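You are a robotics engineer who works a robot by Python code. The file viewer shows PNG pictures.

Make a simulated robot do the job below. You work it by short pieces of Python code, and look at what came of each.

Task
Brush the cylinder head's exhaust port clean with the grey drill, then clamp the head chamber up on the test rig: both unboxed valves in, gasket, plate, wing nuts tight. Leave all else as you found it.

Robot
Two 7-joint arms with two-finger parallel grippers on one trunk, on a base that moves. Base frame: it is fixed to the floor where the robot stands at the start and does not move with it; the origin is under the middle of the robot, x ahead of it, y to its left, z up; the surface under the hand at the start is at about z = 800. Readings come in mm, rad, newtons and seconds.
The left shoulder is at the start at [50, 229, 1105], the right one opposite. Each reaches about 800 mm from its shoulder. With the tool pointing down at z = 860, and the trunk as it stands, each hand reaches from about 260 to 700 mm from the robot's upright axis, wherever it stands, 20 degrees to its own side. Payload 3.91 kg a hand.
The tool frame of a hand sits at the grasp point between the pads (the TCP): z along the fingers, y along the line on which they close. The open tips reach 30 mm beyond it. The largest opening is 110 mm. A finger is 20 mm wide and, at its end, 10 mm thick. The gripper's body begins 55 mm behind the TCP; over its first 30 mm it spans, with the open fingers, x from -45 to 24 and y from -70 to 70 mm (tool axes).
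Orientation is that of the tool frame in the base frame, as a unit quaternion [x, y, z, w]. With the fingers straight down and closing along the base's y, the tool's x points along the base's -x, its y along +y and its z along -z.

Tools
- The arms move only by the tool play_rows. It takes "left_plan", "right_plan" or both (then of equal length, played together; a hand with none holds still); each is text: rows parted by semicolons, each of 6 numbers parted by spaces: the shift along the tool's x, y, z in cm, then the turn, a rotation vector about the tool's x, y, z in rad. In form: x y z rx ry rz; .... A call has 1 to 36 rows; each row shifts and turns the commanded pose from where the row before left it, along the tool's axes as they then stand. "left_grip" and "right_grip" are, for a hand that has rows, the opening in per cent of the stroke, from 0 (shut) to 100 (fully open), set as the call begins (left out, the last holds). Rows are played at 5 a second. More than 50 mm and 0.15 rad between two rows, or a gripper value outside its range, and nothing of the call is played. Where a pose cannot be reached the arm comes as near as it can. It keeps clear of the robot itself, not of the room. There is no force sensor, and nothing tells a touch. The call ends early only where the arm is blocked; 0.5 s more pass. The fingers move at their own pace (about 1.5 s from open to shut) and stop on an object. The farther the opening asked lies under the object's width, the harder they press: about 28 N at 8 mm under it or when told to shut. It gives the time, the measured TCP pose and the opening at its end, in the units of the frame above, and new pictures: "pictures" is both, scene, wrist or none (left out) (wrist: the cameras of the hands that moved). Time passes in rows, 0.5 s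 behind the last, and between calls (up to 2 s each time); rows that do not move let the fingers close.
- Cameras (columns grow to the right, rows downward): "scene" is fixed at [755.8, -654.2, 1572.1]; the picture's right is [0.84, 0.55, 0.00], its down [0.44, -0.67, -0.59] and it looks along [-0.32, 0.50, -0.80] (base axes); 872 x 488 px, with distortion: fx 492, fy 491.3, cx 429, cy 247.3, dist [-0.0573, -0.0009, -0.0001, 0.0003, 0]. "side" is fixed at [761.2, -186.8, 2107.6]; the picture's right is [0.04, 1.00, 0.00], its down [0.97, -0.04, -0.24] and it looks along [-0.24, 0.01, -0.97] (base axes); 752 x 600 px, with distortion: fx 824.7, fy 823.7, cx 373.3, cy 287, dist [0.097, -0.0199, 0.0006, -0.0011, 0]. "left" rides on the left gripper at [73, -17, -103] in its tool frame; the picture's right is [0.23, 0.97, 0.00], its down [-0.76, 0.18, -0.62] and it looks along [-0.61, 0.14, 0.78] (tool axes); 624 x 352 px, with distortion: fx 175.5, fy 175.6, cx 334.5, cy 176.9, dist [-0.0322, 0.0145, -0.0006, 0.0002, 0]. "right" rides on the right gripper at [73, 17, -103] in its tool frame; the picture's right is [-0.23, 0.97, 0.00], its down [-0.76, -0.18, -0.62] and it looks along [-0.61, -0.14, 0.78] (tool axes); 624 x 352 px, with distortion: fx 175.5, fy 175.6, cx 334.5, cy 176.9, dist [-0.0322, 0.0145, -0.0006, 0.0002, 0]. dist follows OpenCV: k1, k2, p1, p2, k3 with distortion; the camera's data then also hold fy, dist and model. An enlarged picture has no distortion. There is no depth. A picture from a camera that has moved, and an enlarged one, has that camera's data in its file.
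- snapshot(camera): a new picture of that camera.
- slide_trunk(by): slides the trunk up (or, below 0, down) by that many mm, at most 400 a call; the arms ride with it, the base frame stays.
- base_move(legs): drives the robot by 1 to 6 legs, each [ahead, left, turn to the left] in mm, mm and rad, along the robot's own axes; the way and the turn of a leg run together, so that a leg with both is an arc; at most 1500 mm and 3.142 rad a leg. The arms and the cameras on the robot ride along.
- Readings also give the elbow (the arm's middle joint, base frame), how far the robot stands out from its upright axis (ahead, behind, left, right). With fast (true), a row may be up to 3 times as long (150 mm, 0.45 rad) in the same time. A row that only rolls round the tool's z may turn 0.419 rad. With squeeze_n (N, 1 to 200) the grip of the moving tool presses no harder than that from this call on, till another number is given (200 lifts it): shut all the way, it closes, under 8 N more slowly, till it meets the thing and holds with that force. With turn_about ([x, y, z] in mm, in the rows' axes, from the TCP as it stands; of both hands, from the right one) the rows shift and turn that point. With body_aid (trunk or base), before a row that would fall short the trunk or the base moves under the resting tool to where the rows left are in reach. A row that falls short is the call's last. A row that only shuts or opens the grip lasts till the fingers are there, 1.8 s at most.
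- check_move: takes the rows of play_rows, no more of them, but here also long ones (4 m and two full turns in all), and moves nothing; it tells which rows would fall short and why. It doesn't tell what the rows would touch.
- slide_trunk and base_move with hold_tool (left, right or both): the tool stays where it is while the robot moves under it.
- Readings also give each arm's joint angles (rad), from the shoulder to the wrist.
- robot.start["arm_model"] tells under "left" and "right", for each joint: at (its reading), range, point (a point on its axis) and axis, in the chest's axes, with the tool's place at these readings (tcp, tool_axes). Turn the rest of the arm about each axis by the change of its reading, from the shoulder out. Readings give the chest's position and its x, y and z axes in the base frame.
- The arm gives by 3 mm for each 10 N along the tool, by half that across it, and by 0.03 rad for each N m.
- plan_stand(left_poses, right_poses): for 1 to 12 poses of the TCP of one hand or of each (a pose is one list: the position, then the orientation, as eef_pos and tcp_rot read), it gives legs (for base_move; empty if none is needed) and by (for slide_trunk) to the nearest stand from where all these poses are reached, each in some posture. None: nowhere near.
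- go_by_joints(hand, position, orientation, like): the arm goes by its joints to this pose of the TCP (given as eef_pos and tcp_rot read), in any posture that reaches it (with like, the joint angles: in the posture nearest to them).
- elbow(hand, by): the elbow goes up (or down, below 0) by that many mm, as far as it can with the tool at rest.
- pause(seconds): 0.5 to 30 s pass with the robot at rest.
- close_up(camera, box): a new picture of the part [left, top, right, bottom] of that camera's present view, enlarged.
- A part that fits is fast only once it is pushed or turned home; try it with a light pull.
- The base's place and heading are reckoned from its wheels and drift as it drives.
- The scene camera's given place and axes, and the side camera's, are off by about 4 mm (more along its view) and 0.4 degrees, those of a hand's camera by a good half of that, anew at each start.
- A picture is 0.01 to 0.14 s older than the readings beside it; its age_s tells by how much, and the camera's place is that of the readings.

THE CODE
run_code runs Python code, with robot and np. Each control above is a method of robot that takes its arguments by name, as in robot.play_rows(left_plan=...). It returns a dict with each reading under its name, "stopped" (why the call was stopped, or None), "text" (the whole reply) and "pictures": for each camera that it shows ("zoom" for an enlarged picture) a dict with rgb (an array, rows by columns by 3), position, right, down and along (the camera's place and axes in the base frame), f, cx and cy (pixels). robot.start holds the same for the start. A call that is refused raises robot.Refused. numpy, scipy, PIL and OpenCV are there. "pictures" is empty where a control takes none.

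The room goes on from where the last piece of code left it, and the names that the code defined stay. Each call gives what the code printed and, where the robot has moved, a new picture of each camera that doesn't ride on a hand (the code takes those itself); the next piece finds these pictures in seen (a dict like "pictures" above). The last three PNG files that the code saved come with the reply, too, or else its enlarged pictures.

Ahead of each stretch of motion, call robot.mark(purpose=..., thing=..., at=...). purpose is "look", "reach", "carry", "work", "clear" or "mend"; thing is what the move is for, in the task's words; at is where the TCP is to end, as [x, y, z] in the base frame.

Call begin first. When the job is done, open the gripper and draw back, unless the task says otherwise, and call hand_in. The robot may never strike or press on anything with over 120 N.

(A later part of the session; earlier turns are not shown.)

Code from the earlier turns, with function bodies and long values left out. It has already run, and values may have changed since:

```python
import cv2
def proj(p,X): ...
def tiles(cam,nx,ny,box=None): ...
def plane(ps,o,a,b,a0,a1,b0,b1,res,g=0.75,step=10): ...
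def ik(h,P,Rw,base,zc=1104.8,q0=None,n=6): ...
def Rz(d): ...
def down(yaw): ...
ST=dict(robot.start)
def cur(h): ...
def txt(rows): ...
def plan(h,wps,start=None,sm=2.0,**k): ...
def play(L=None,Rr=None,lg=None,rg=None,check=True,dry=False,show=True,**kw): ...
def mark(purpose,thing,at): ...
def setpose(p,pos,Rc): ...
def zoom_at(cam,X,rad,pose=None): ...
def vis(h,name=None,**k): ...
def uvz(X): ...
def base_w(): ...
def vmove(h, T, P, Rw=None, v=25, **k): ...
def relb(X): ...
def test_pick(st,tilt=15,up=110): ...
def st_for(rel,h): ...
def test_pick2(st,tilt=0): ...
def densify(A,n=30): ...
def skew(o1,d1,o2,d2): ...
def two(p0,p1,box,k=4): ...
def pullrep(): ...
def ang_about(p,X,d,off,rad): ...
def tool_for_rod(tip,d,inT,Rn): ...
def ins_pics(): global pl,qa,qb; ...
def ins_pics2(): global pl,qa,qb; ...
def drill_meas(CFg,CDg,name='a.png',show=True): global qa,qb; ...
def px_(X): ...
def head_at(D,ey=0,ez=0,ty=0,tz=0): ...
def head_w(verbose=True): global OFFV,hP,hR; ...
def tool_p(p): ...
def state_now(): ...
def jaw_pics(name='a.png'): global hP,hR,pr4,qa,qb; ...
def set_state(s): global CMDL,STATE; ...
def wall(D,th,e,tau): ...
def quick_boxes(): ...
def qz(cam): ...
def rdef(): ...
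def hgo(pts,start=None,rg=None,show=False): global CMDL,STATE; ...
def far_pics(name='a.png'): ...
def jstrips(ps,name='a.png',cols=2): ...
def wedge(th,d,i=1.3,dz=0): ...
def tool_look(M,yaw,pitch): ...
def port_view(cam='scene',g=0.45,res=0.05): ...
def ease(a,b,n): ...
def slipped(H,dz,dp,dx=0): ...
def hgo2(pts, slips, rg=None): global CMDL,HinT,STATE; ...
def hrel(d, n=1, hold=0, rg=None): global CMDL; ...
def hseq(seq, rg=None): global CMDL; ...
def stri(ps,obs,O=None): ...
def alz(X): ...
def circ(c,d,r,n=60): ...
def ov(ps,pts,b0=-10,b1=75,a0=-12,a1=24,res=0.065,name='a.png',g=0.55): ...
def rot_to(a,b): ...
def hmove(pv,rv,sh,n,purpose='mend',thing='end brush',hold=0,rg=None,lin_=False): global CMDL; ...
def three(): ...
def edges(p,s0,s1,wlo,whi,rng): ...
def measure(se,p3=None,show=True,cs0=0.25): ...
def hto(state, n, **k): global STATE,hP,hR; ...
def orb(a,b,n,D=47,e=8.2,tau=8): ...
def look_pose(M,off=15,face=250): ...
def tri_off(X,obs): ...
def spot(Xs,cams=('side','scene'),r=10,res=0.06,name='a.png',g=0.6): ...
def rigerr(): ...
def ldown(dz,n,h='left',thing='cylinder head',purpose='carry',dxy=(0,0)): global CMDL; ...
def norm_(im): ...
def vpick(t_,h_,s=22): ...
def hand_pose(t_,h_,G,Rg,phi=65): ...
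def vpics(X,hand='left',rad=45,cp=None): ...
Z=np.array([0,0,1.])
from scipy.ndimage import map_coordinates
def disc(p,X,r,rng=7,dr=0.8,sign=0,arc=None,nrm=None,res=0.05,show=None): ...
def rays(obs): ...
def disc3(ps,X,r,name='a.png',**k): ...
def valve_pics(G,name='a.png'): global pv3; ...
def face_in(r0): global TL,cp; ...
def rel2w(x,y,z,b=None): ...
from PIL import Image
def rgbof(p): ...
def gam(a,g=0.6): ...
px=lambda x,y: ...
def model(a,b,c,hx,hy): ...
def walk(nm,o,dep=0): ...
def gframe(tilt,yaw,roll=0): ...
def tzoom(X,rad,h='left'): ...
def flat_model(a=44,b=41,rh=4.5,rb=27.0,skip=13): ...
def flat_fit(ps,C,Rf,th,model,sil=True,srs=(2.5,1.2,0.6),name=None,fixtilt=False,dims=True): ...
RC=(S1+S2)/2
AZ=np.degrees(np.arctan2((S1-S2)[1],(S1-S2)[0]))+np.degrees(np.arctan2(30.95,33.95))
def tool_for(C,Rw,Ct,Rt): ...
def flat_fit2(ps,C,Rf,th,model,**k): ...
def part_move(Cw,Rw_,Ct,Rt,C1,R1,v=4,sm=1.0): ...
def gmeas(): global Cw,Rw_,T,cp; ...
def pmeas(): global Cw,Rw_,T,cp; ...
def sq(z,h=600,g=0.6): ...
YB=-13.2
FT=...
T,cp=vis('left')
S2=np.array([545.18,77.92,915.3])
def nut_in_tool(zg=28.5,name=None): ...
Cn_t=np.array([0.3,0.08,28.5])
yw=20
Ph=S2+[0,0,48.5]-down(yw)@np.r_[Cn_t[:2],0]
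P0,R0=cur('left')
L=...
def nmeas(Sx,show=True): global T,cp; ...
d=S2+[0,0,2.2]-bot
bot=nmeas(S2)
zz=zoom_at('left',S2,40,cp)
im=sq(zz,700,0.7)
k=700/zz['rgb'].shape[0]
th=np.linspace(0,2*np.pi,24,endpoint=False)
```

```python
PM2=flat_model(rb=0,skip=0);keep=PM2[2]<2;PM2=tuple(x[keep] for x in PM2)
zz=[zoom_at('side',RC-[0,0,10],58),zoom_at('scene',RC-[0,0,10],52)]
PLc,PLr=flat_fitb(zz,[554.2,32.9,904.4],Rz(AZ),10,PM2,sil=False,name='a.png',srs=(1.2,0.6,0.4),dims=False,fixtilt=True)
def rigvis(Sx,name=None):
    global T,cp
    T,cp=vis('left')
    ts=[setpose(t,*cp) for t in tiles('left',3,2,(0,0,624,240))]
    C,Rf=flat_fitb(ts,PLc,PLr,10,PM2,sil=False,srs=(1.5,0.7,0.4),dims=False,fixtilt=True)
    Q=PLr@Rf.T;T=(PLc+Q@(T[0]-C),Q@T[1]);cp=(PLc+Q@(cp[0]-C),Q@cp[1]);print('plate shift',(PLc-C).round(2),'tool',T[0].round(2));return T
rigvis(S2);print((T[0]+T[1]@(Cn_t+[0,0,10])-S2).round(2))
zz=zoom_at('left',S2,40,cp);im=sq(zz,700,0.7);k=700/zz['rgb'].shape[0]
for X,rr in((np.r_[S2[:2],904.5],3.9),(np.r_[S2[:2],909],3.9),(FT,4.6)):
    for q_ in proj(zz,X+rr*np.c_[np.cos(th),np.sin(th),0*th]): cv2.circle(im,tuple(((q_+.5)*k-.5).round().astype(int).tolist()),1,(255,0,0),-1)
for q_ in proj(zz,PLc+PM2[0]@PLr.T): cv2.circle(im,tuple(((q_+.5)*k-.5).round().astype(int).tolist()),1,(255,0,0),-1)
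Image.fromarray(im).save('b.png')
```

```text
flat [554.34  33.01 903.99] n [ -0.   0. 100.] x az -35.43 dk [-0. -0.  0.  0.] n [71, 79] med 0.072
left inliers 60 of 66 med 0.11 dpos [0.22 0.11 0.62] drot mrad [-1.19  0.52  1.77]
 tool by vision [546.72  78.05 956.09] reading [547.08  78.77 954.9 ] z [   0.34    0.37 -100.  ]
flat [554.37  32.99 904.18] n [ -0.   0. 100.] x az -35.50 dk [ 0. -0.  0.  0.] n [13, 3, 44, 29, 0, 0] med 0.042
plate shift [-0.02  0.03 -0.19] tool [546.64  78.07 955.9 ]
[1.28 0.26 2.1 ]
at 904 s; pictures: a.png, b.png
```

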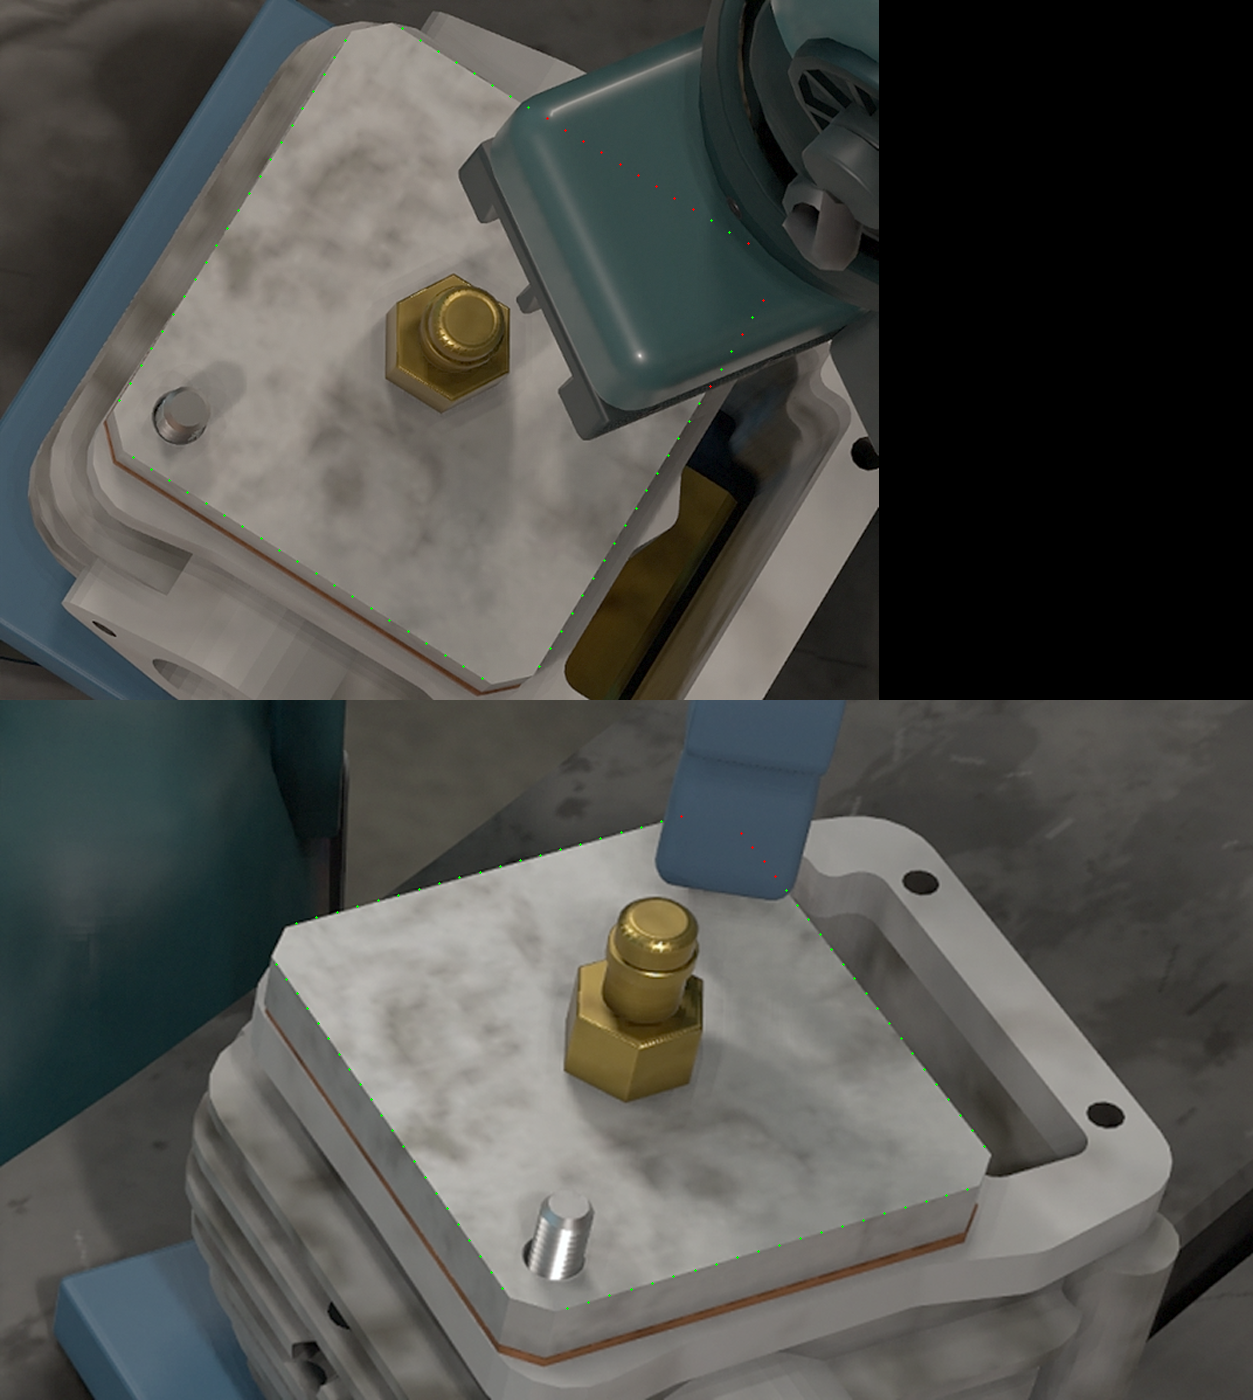

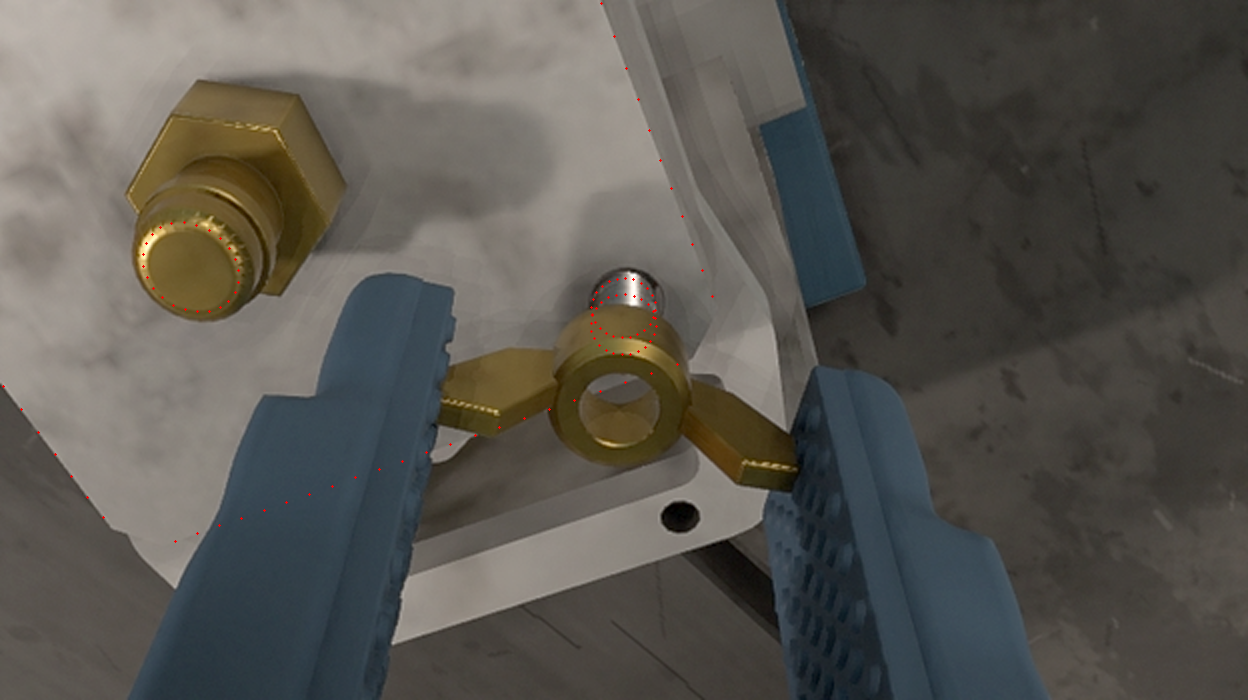

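```python
Rw=cur('left')[1]
rows=[np.r_[Rw.T@np.array(v)/10,0,0,0] for v in([-1.0,-0.2,-0.8],[0,0,-1.5],[0,0,-1.6])]
r=play(rows,check=False,show=False);print(cur('left')[0])
bot=nmeas(S2)
```

```text
[544.16  79.48 950.4 ]
left inliers 57 of 67 med 0.10 dpos [-1.26 -0.47  1.77] drot mrad [0.03 0.28 3.09]
 tool by vision [545.23  78.38 951.39] reading [544.16  79.48 950.4 ] z [   0.36    0.46 -100.  ]
nut in tool [ 0.41  0.11 28.5 ] 4.34 [ 0.26  0.1  28.5 ] 6.79
nut bottom - stud [-0.24  0.6  -2.41] | turn room [5.76, -0.175] q7 2.759
at 905 s; pictures: scene, side, a.png
```

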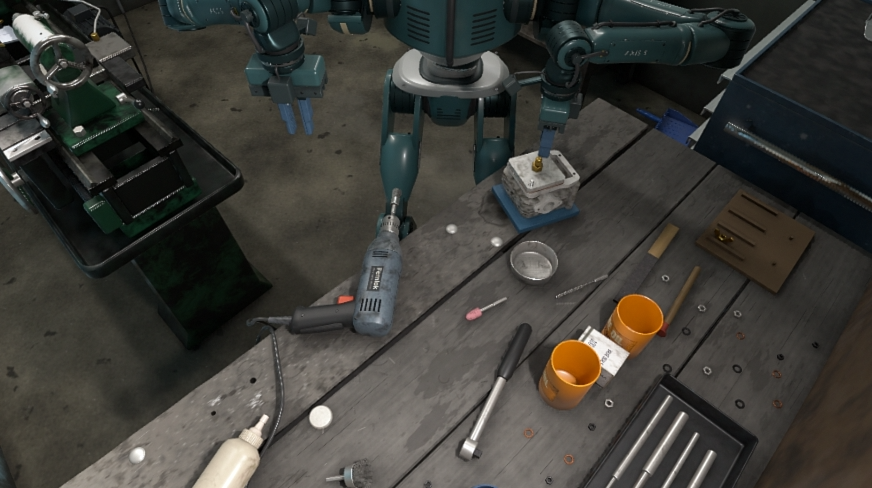

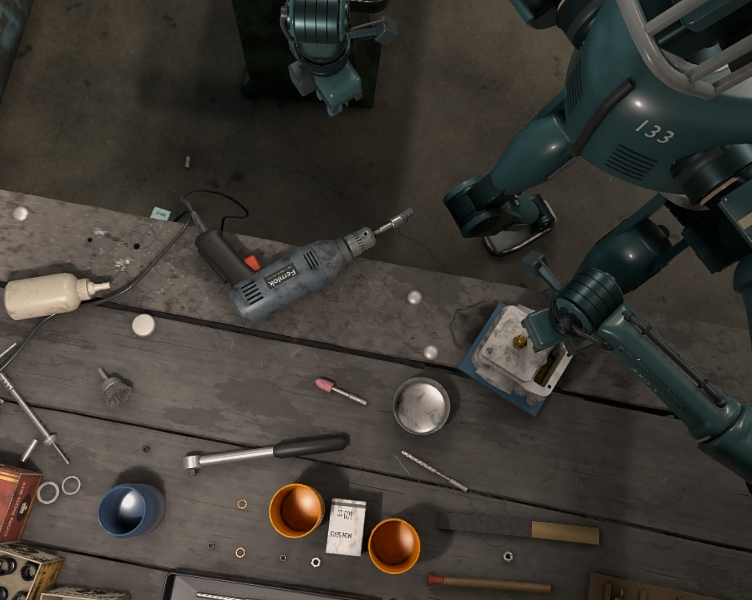

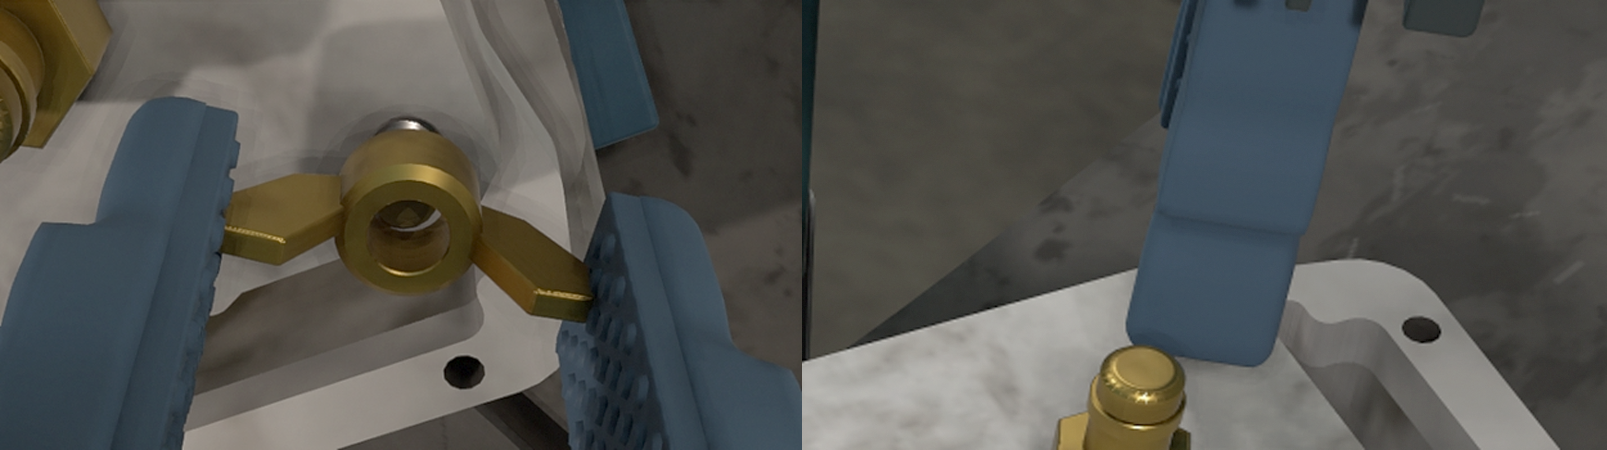

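```python
mark('work','wing nut',S2+[0,0,34])
rows=[np.r_[0,0,0.08,0,0,0.15],np.r_[0,0,0.05,0,0,0.35]]+[np.r_[0,0,0.008,0,0,0.41]]*3
r=play(rows,check=False)
bot=nmeas(S2)
Image.fromarray(plane([zoom_at('scene',S2,22)],S2,-Z,[0.96,0.28,0],-25,15,-28,28,0.06,g=0.7,step=5)).save('b.png')
```

```text
t 907.1 stopped: None
  left [544.85  79.8  948.9 ] yaw -79.5 z [  -0.09   -0.44 -100.  ] w 38.0 q [ 1.62  1.03 -1.47  2.38  1.7  -1.65  1.03]
  right [ 216.68 -228.92 1059.4 ] yaw -60.6 z [  -0.17    0.1  -100.  ] w 18.4 q [ 1.85  0.93 -1.45  1.84  1.84 -1.86  0.96]
left inliers 97 of 104 med 0.15 dpos [ 0.57 -0.23  0.73] drot mrad [-3.56  1.42  3.41]
 tool by vision [545.45  79.12 949.43] reading [544.85  79.8  948.9 ] z [  -0.03   -0.9  -100.  ]
nut in tool [ 0.08 -0.06 28.5 ] 4.57 [-0.01  0.16 28.5 ] 6.92
nut bottom - stud [ 0.19  0.92 -4.37] | turn room [4.014, -1.92] q7 1.03
at 907 s; pictures: scene, side, a.png, b.png
```

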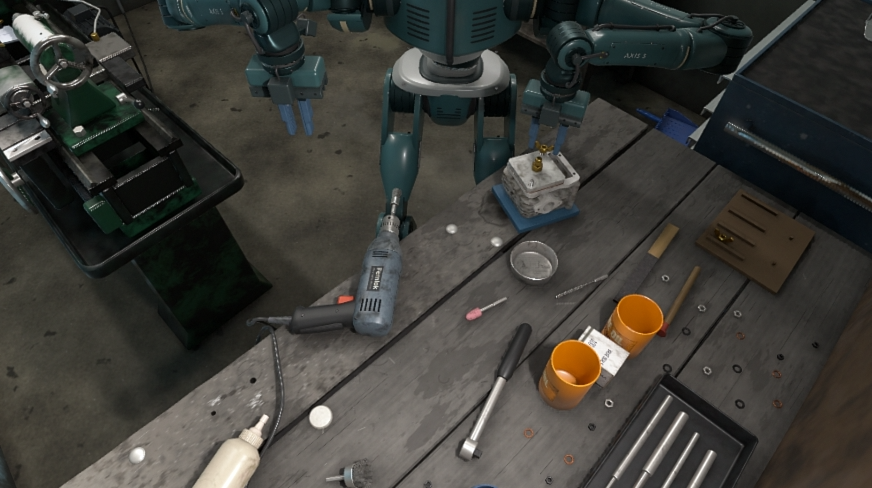

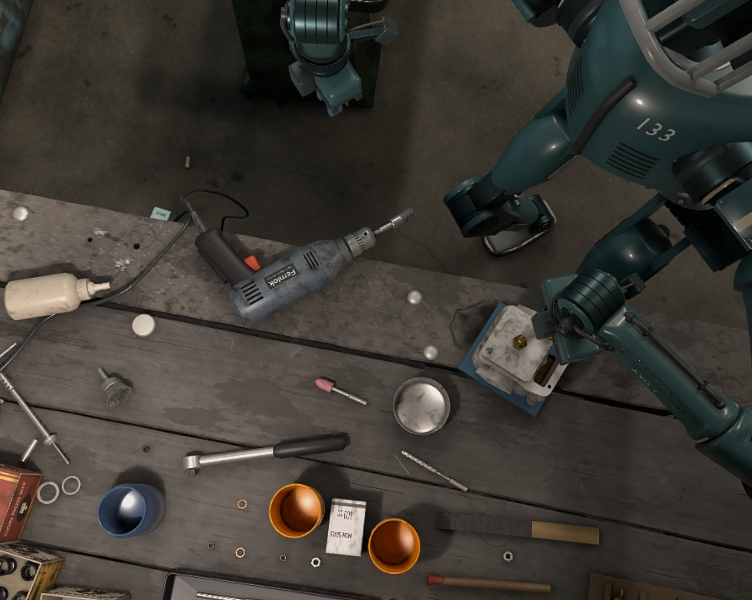

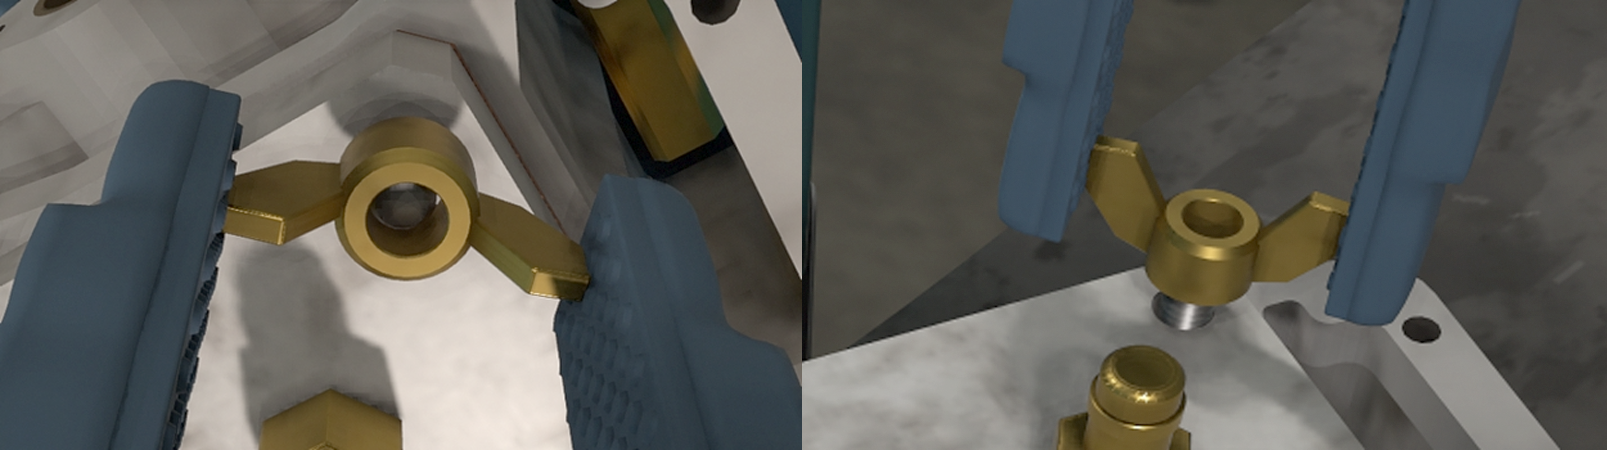

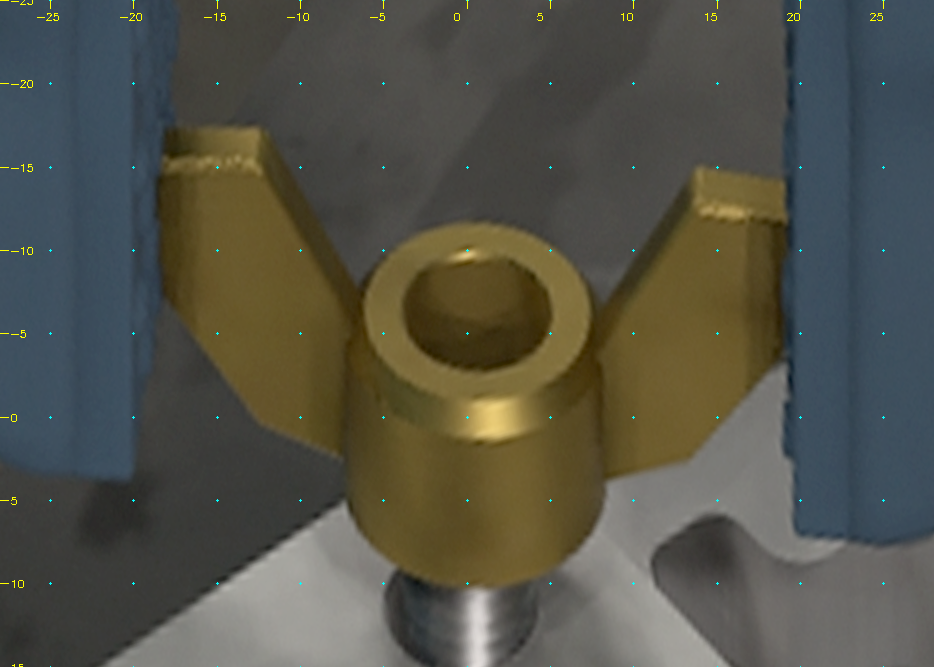

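```python
Rw=cur('left')[1];d=Rw.T@np.array([-0.1,-0.6,0])/10
rows=[np.r_[d[0],d[1],0.06,0,0,0.14],np.r_[0,0,0.06,0,0,0.38]]+[np.r_[0,0,0.022,0,0,0.41]]*7+[np.r_[0,0,0.01,0,0,0.35]]
r=play(rows,check=True)
bot=nmeas(S2)
Image.fromarray(plane([zoom_at('scene',S2,22)],S2,-Z,[0.96,0.28,0],-25,15,-28,28,0.06,g=0.7,step=5)).save('b.png')
```

```text
t 909.6 stopped: None
  left [545.17  79.21 947.8 ] yaw 66.3 z [  -0.05   -0.28 -100.  ] w 38.0 q [ 1.49  1.02 -1.35  2.38  1.65 -1.7  -2.71]
  right [ 216.46 -228.53 1059.9 ] yaw -60.6 z [   0.    0. -100.] w 18.4 q [ 1.85  0.93 -1.46  1.85  1.84 -1.84  0.96]
left inliers 54 of 59 med 0.10 dpos [ 2.67 -0.67  2.26] drot mrad [ 1.81 -0.69 11.84]
 tool by vision [545.07  77.82 947.59] reading [545.17  79.21 947.8 ] z [   0.08   -0.1  -100.  ]
nut in tool [-0.14  0.1  28.5 ] 4.41 [-0.18  0.17 28.5 ] 6.81
nut bottom - stud [-0.11  0.02 -6.21] | turn room [0.175, -5.585] q7 -2.705
at 910 s; pictures: scene, side, a.png, b.png
```

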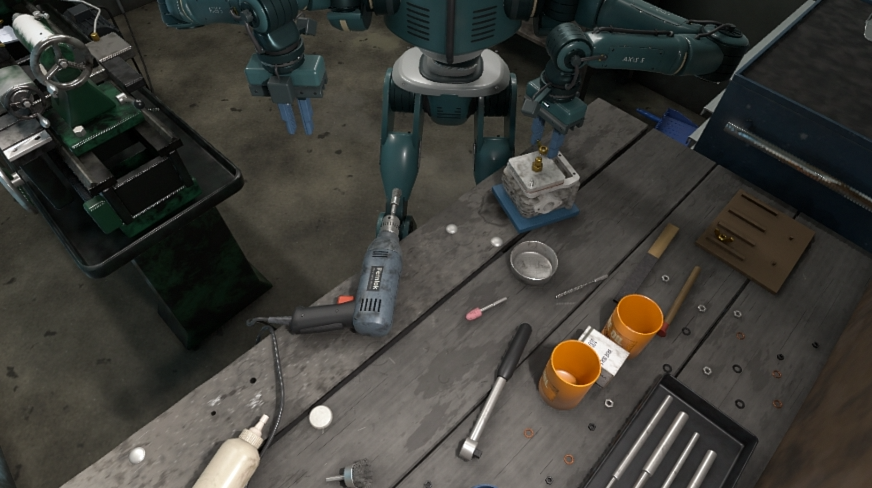

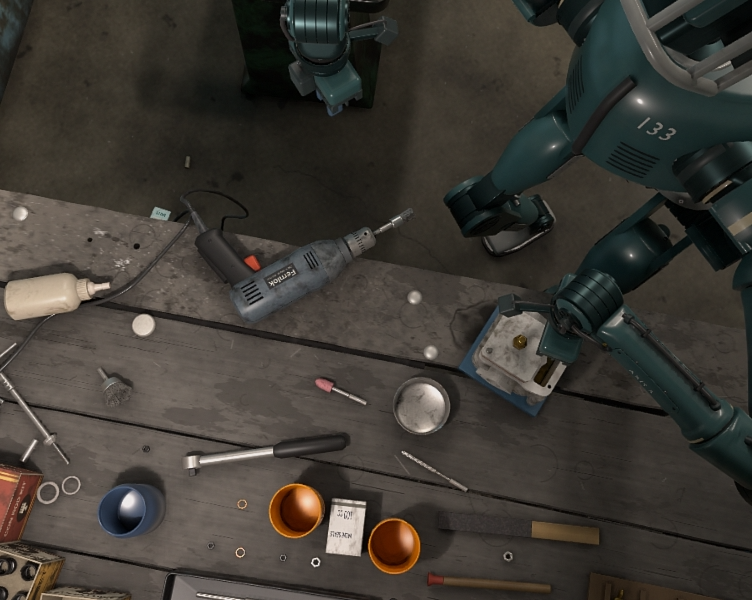

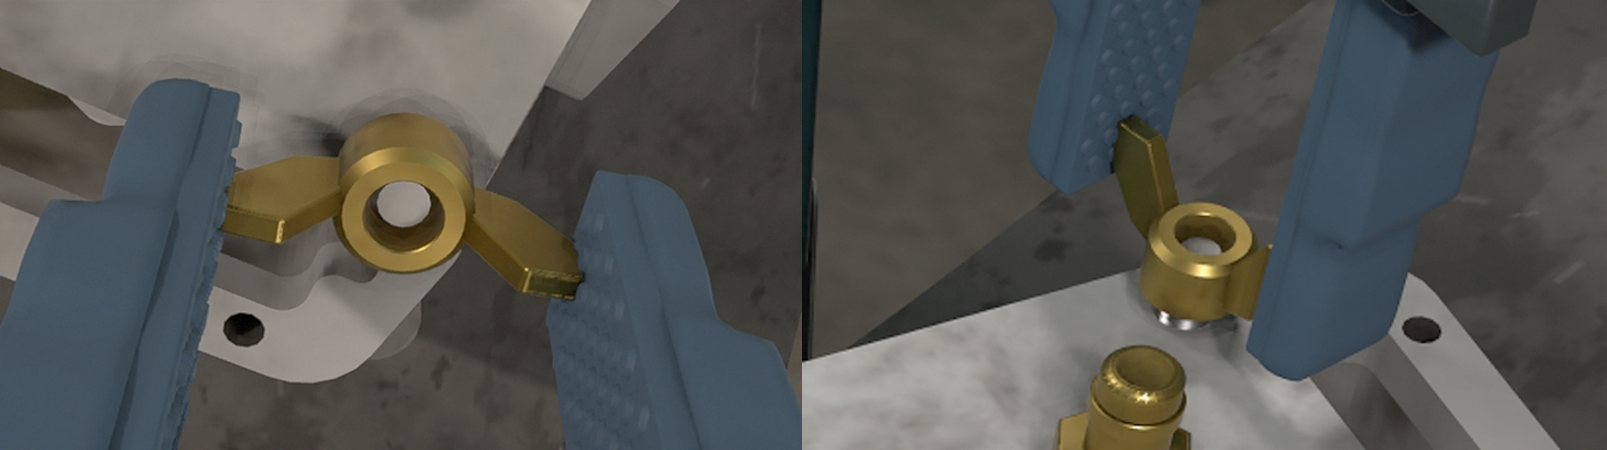

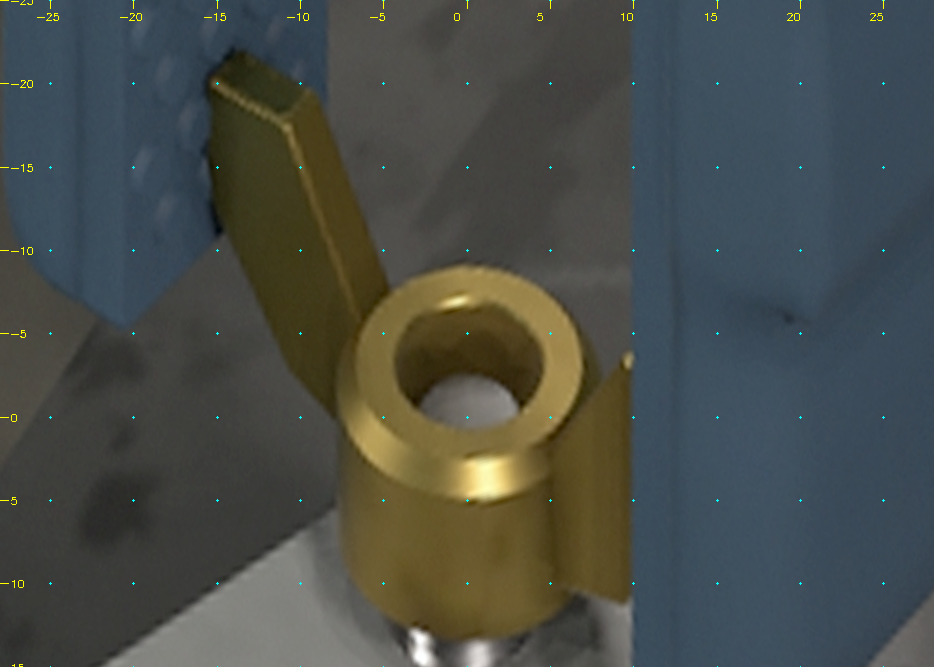

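```python
def yaw_of(Rw): return np.degrees(np.arctan2(-Rw[0,1],Rw[1,1]))
def roll_rows(a,dz=0,first=None,mx=0.41):
    n=int(np.ceil(abs(a)/mx+0.6));w=np.ones(n);w[0]=w[-1]=0.7;w*=1/w.sum()
    if abs(a)*w.max()>0.418: w=np.ones(n)/n
    rows=[np.r_[0,0,dz*k/10,0,0,a*k] for k in w]
    if first is not None: rows[0][:3]+=cur('left')[1].T@np.array(first,float)/10
    return rows
def hub_z(Sx,zg,cams=('scene',),name=None):
    # height of the nut's top on the stud's axis, and the wings' azimuth
    out=[]
    ps=[zoom_at(c,np.r_[Sx[:2],zg],24,cp if c=='left' else None) for c in cams];sh=[]
    for p in ps:
        c,rr=disc(p,np.r_[Sx[:2],zg],6.85,rng=2.5,dr=0.25,show=sh);d=c-p['position'];t=((Sx-p['position'])[:2]@d[:2])/(d[:2]@d[:2]);X=p['position']+d*t
        out.append(X[2]);print('  hub top %.2f lateral %.2f r %.2f'%(X[2],np.linalg.norm((X-Sx)[:2]),rr))
    if name:
        zt_=np.mean(out)+8.3
        Image.fromarray(np.hstack([plane([p],np.r_[Sx[:2],zt_],[1,0,0],[0,1,0],-30,30,-30,30,0.1,g=0.65,step=10) for p in ps]+[cv2.resize(s,(300,300)).repeat(2,0).repeat(2,1)[:600,:600] for s in sh[:1]])).save(name)
    return np.mean(out)
h0=hub_z(S2,918.5,('scene','left'));W0=yaw_of(T[1])+90;print('wing az',W0)
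r=play([np.zeros(6)]+roll_rows(-np.radians(250),first=[0,0,1.0]),lg=48)
T,cp=vis('left');print('tool-stud',T[0]-S2)
h1=hub_z(S2,918.5,('scene','left'),'a.png')
```

```text
hub top 918.57 lateral 0.13 r 6.80
  hub top 919.18 lateral 0.18 r 6.83
wing az 157.00376650318015
t 913.0 stopped: None
  left [546.37  79.15 947.9 ] yaw -43.1 z [   0.14    0.37 -100.  ] w 47.7 q [ 1.55  1.02 -1.43  2.37  1.65 -1.67  1.66]
  right [ 216.67 -228.82 1059.3 ] yaw -60.6 z [  -0.27   -0.08 -100.  ] w 18.4 q [ 1.83  0.93 -1.45  1.86  1.82 -1.84  0.97]
left inliers 160 of 168 med 0.08 dpos [ 0.08  0.7  -0.29] drot mrad [-1.64 -0.08  1.18]
 tool by vision [546.36  78.72 948.49] reading [546.37  79.15 947.9 ] z [   0.37    0.16 -100.  ]
tool-stud [ 1.18  0.8  33.19]
  hub top 918.56 lateral 0.14 r 6.80
  hub top 919.42 lateral 0.03 r 6.81
at 913 s; pictures: scene, side, a.png
```

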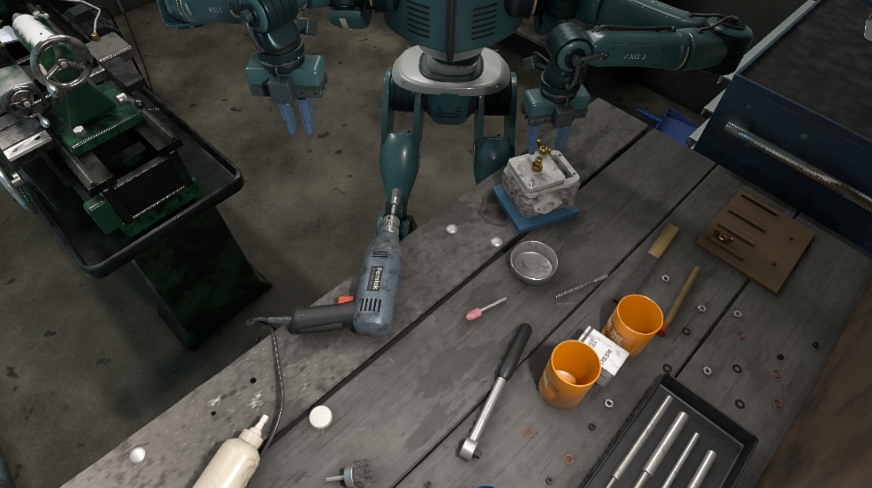

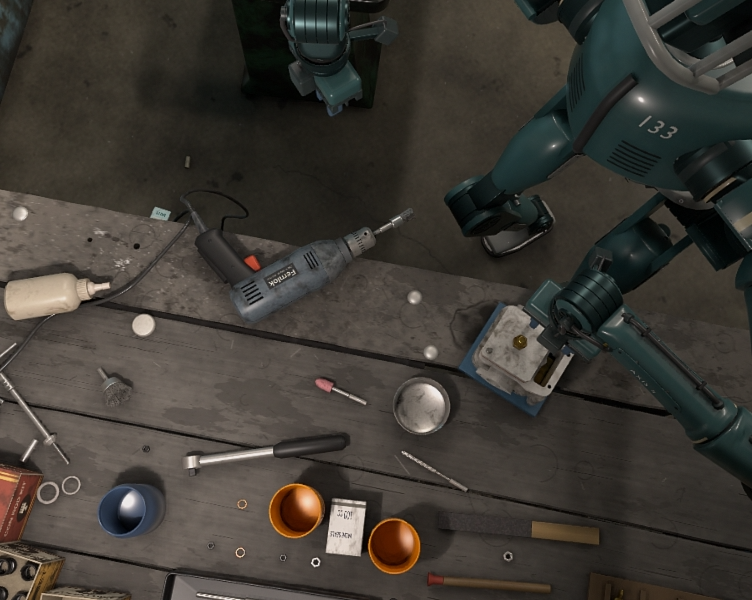

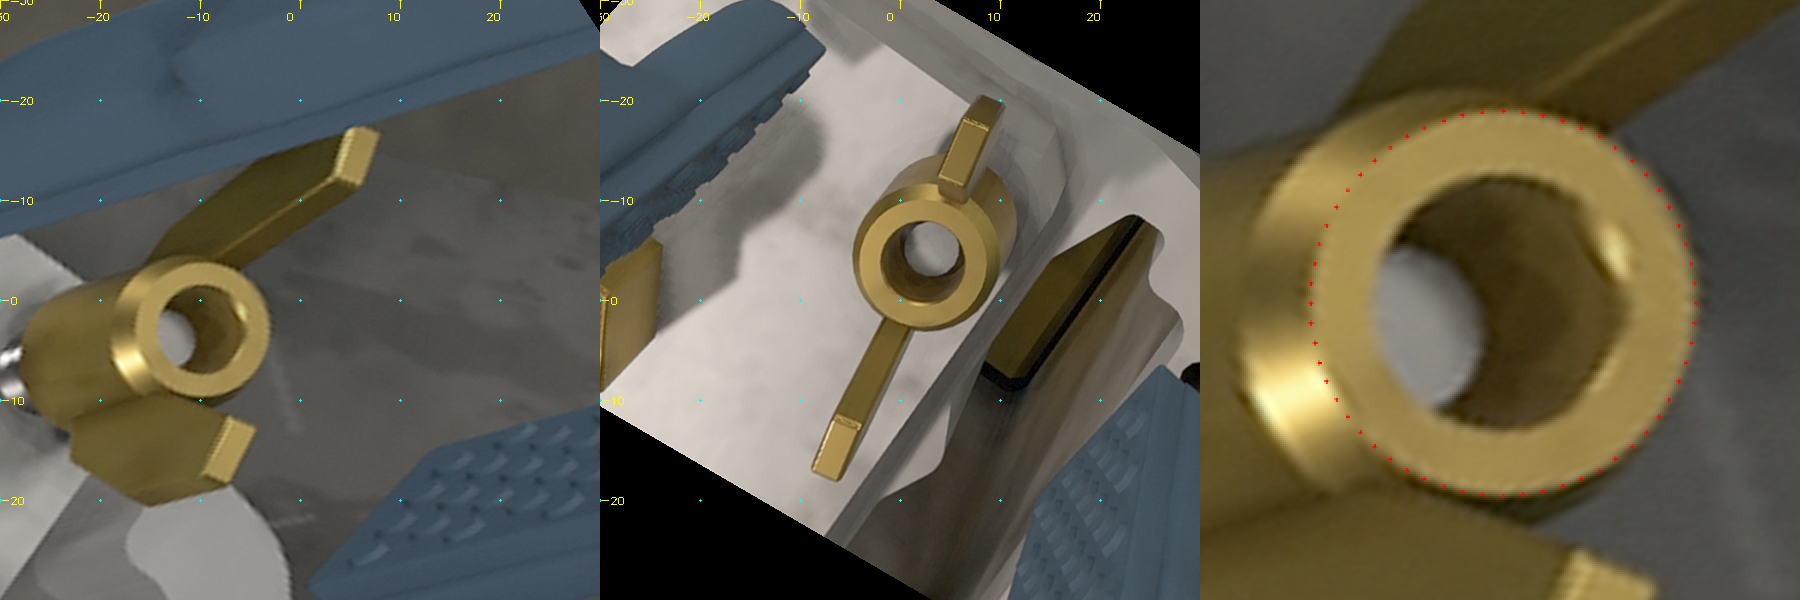

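```python
r=play([np.zeros(6)]+roll_rows(np.radians(251),dz=0.9,first=[-0.8,-0.5,0]),lg=26)
T,cp=vis('left');print('tool-stud',T[0]-S2)
h2=hub_z(S2,917.5,('scene','left'),'a.png')
Image.fromarray(np.hstack([sq(zoom_at('left',S2,26,cp),450,0.7),sq(zoom_at('scene',S2,24),450,0.7)])).save('b.png')
```

```text
t 916.2 stopped: None
  left [545.18  78.71 947.7 ] yaw 65.7 z [   0.28   -0.06 -100.  ] w 26.1 q [ 1.48  1.01 -1.36  2.37  1.63 -1.7  -2.71]
  right [ 216.77 -228.82 1059.7 ] yaw -60.6 z [   0.    0. -100.] w 18.4 q [ 1.83  0.93 -1.45  1.86  1.83 -1.84  0.97]
left inliers 43 of 54 med 0.10 dpos [ 1.88 -0.72  0.48] drot mrad [-1.73 -0.84  8.85]
 tool by vision [545.    76.67 947.69] reading [545.18  78.71 947.7 ] z [   0.55    0.04 -100.  ]
tool-stud [-0.18 -1.25 32.39]
  hub top 916.22 lateral 1.45 r 6.60
  hub top 918.41 lateral 0.22 r 6.80
at 916 s; pictures: scene, side, a.png, b.png
```

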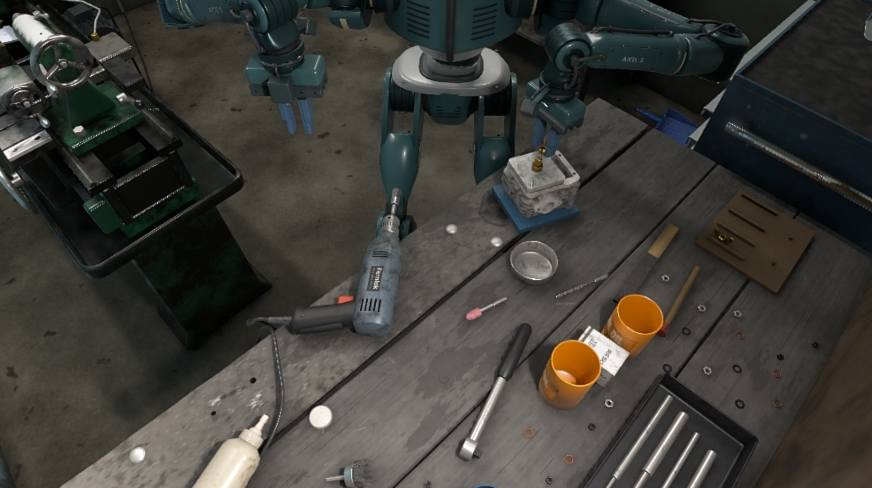

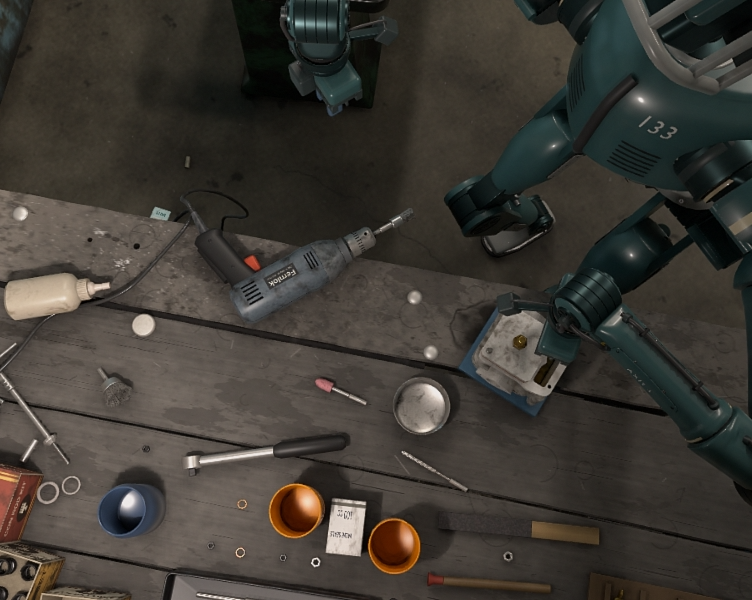

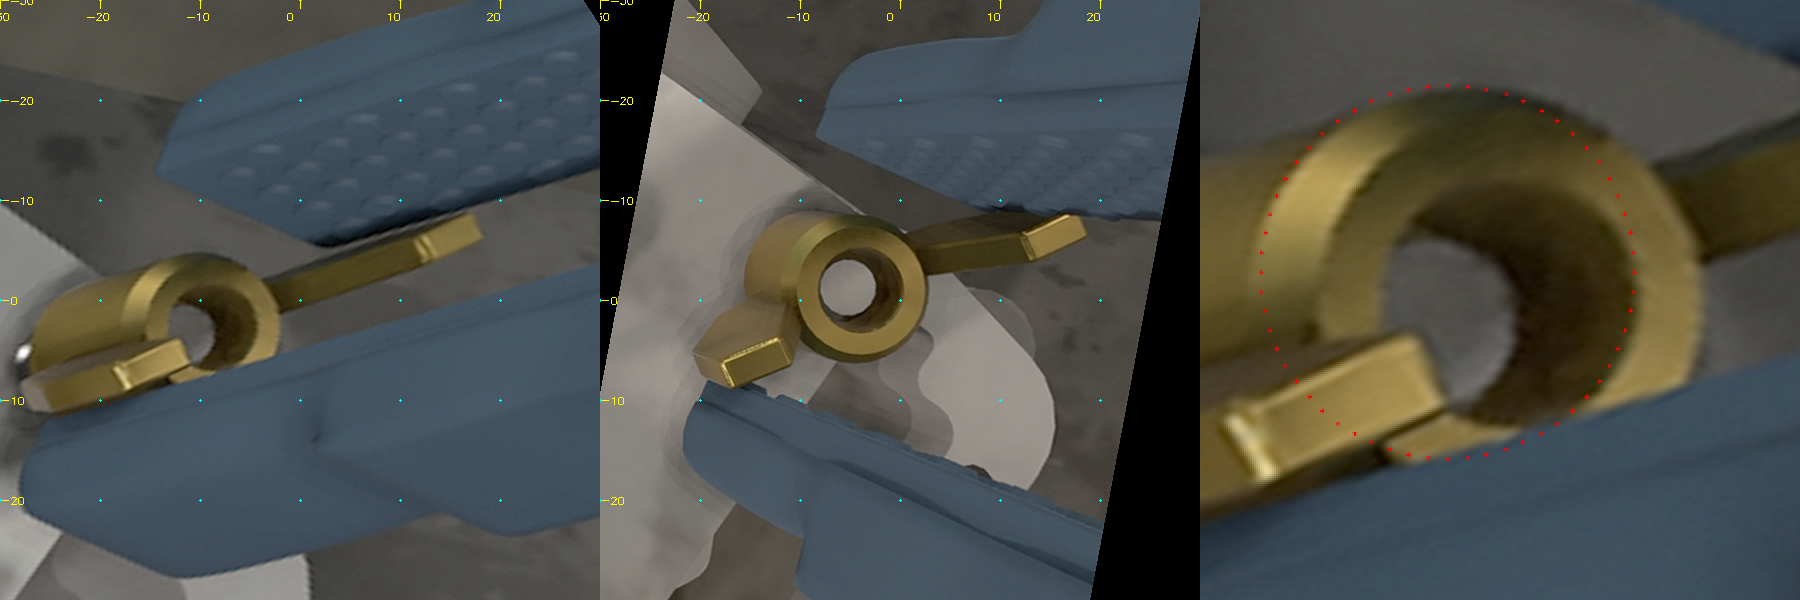

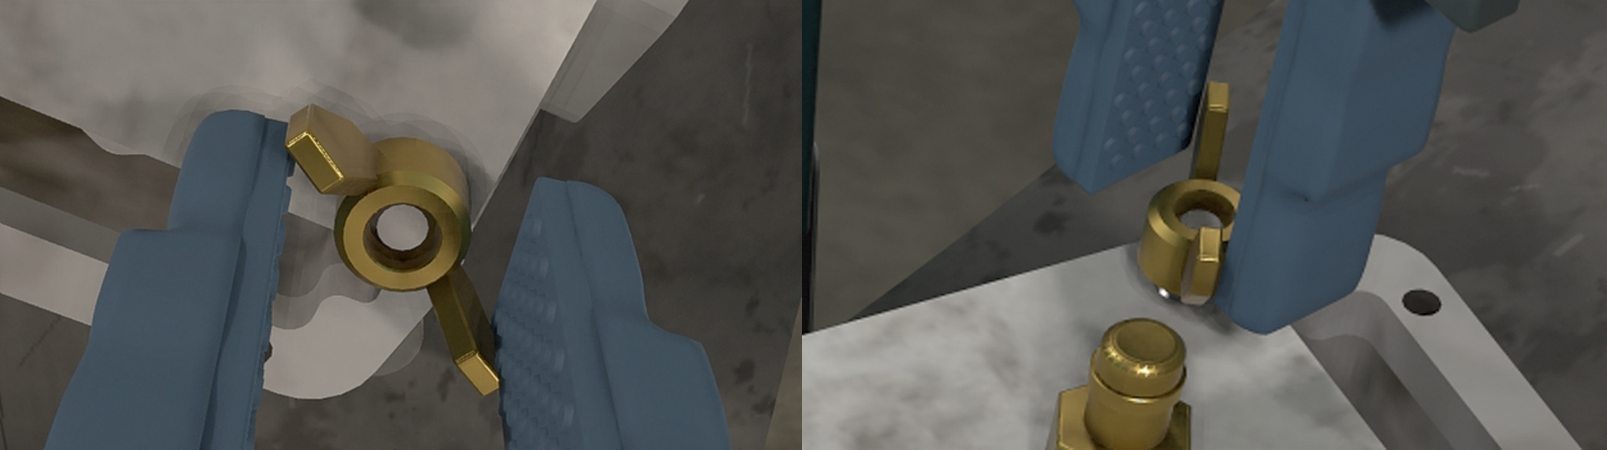

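```python
def wing_az(Sx,zh,show=None):
    p=zoom_at('left',np.r_[Sx[:2],zh+5],27,cp);res=0.1;im=plane([p],np.r_[Sx[:2],zh+8.3],[1,0,0],[0,1,0],-24,24,-24,24,res,g=0.7,step=0).astype(np.float32)
    g=cv2.GaussianBlur(im,(0,0),1.2);br=(g[...,0]-g[...,2])/(g.sum(-1)+20);best=[]
    rr=np.linspace(14.2,18.3,9)
    def val(img,a,off):
        c,s=np.cos(a),np.sin(a);r2=np.r_[rr,-rr];return map_coordinates(img,[(r2*c-off*s+24)/res,(r2*s+off*c+24)/res],order=1)
    A=np.radians(np.arange(0,180,0.5));lum=g.mean(-1)
    sc_=[min(np.minimum(val(br,a,o),0.2).reshape(2,-1).mean(1).min() for o in(-1,0,1))*100+0.05*sum(np.abs(val(lum,a,o-0.4)-val(lum,a,o+0.4)).mean() for o in(-1.6,1.6)) for a in A]
    a=np.degrees(A[int(np.argmax(sc_))])
    if show:
        im=im.astype(np.uint8).copy();c,s=np.cos(np.radians(a)),np.sin(np.radians(a));cv2.line(im,(int((24-22*s)/res),int((24-22*c)/res)),(int((24+22*s)/res),int((24+22*c)/res)),(255,0,0),1);show.append(im) if isinstance(show,list) else Image.fromarray(im).save(show)
    return a
W=wing_az(S2,918.2);y0=yaw_of(T[1]);print(W,y0)
W=111.5 if abs(W-111.5)>4 else W
back=(W-90-y0)%180+180;print(back)
r=play([np.zeros(6)]+roll_rows(-np.radians(back),first=[0,0.4,0]),lg=48)
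T,cp=vis('left');print('tool-stud',T[0]-S2,'wing',wing_az(S2,918.2,'b.png'),yaw_of(T[1])+90)
if np.linalg.norm((T[0]-S2)[:2])<2:
    r=play([np.zeros(6)]+roll_rows(np.radians(316),dz=1.0),lg=0)
    T,cp=vis('left');print('tool-stud',T[0]-S2)
    h2=hub_z(S2,916.8,('scene','left'),'a.png')
```

```text
113.5 66.07149003567109
317.4285099643289
t 920.3 stopped: None
  left [545.69  78.63 947.8 ] yaw 23.6 z [   0.69    0.57 -100.  ] w 48.3 q [ 1.54  1.02 -1.44  2.37  1.63 -1.66  2.83]
  right [ 216.57 -228.83 1059.  ] yaw -60.6 z [  -0.35    0.2  -100.  ] w 18.4 q [ 1.82  0.94 -1.45  1.87  1.82 -1.84  0.97]
left inliers 51 of 58 med 0.15 dpos [-0.61 -0.61  0.71] drot mrad [ 1.48 -0.06 -1.35]
 tool by vision [545.    77.45 947.22] reading [545.69  78.63 947.8 ] z [   0.59    0.57 -100.  ]
tool-stud [-0.18 -0.47 31.92] wing 113.0 113.39790512107248
t 924.4 stopped: None
  left [545.57  79.12 946.  ] yaw 66.9 z [   0.    0. -100.] w 37.7 q [ 1.44  1.02 -1.35  2.38  1.6  -1.7  -2.7 ]
  right [ 216.67 -228.72 1059.3 ] yaw -60.6 z [   0.    0. -100.] w 18.4 q [ 1.81  0.94 -1.44  1.87  1.81 -1.84  0.97]
left inliers 44 of 51 med 0.10 dpos [ 0.77 -1.94 -0.42] drot mrad [ 0.75  1.12 11.71]
 tool by vision [545.12  77.81 945.99] reading [545.57  79.12 946.  ] z [  -0.01    0.15 -100.  ]
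tool-stud [-0.06 -0.11 30.69]
  hub top 916.69 lateral 0.13 r 6.78
  hub top 917.09 lateral 0.16 r 6.81
at 924 s; pictures: scene, side, b.png, a.png
```

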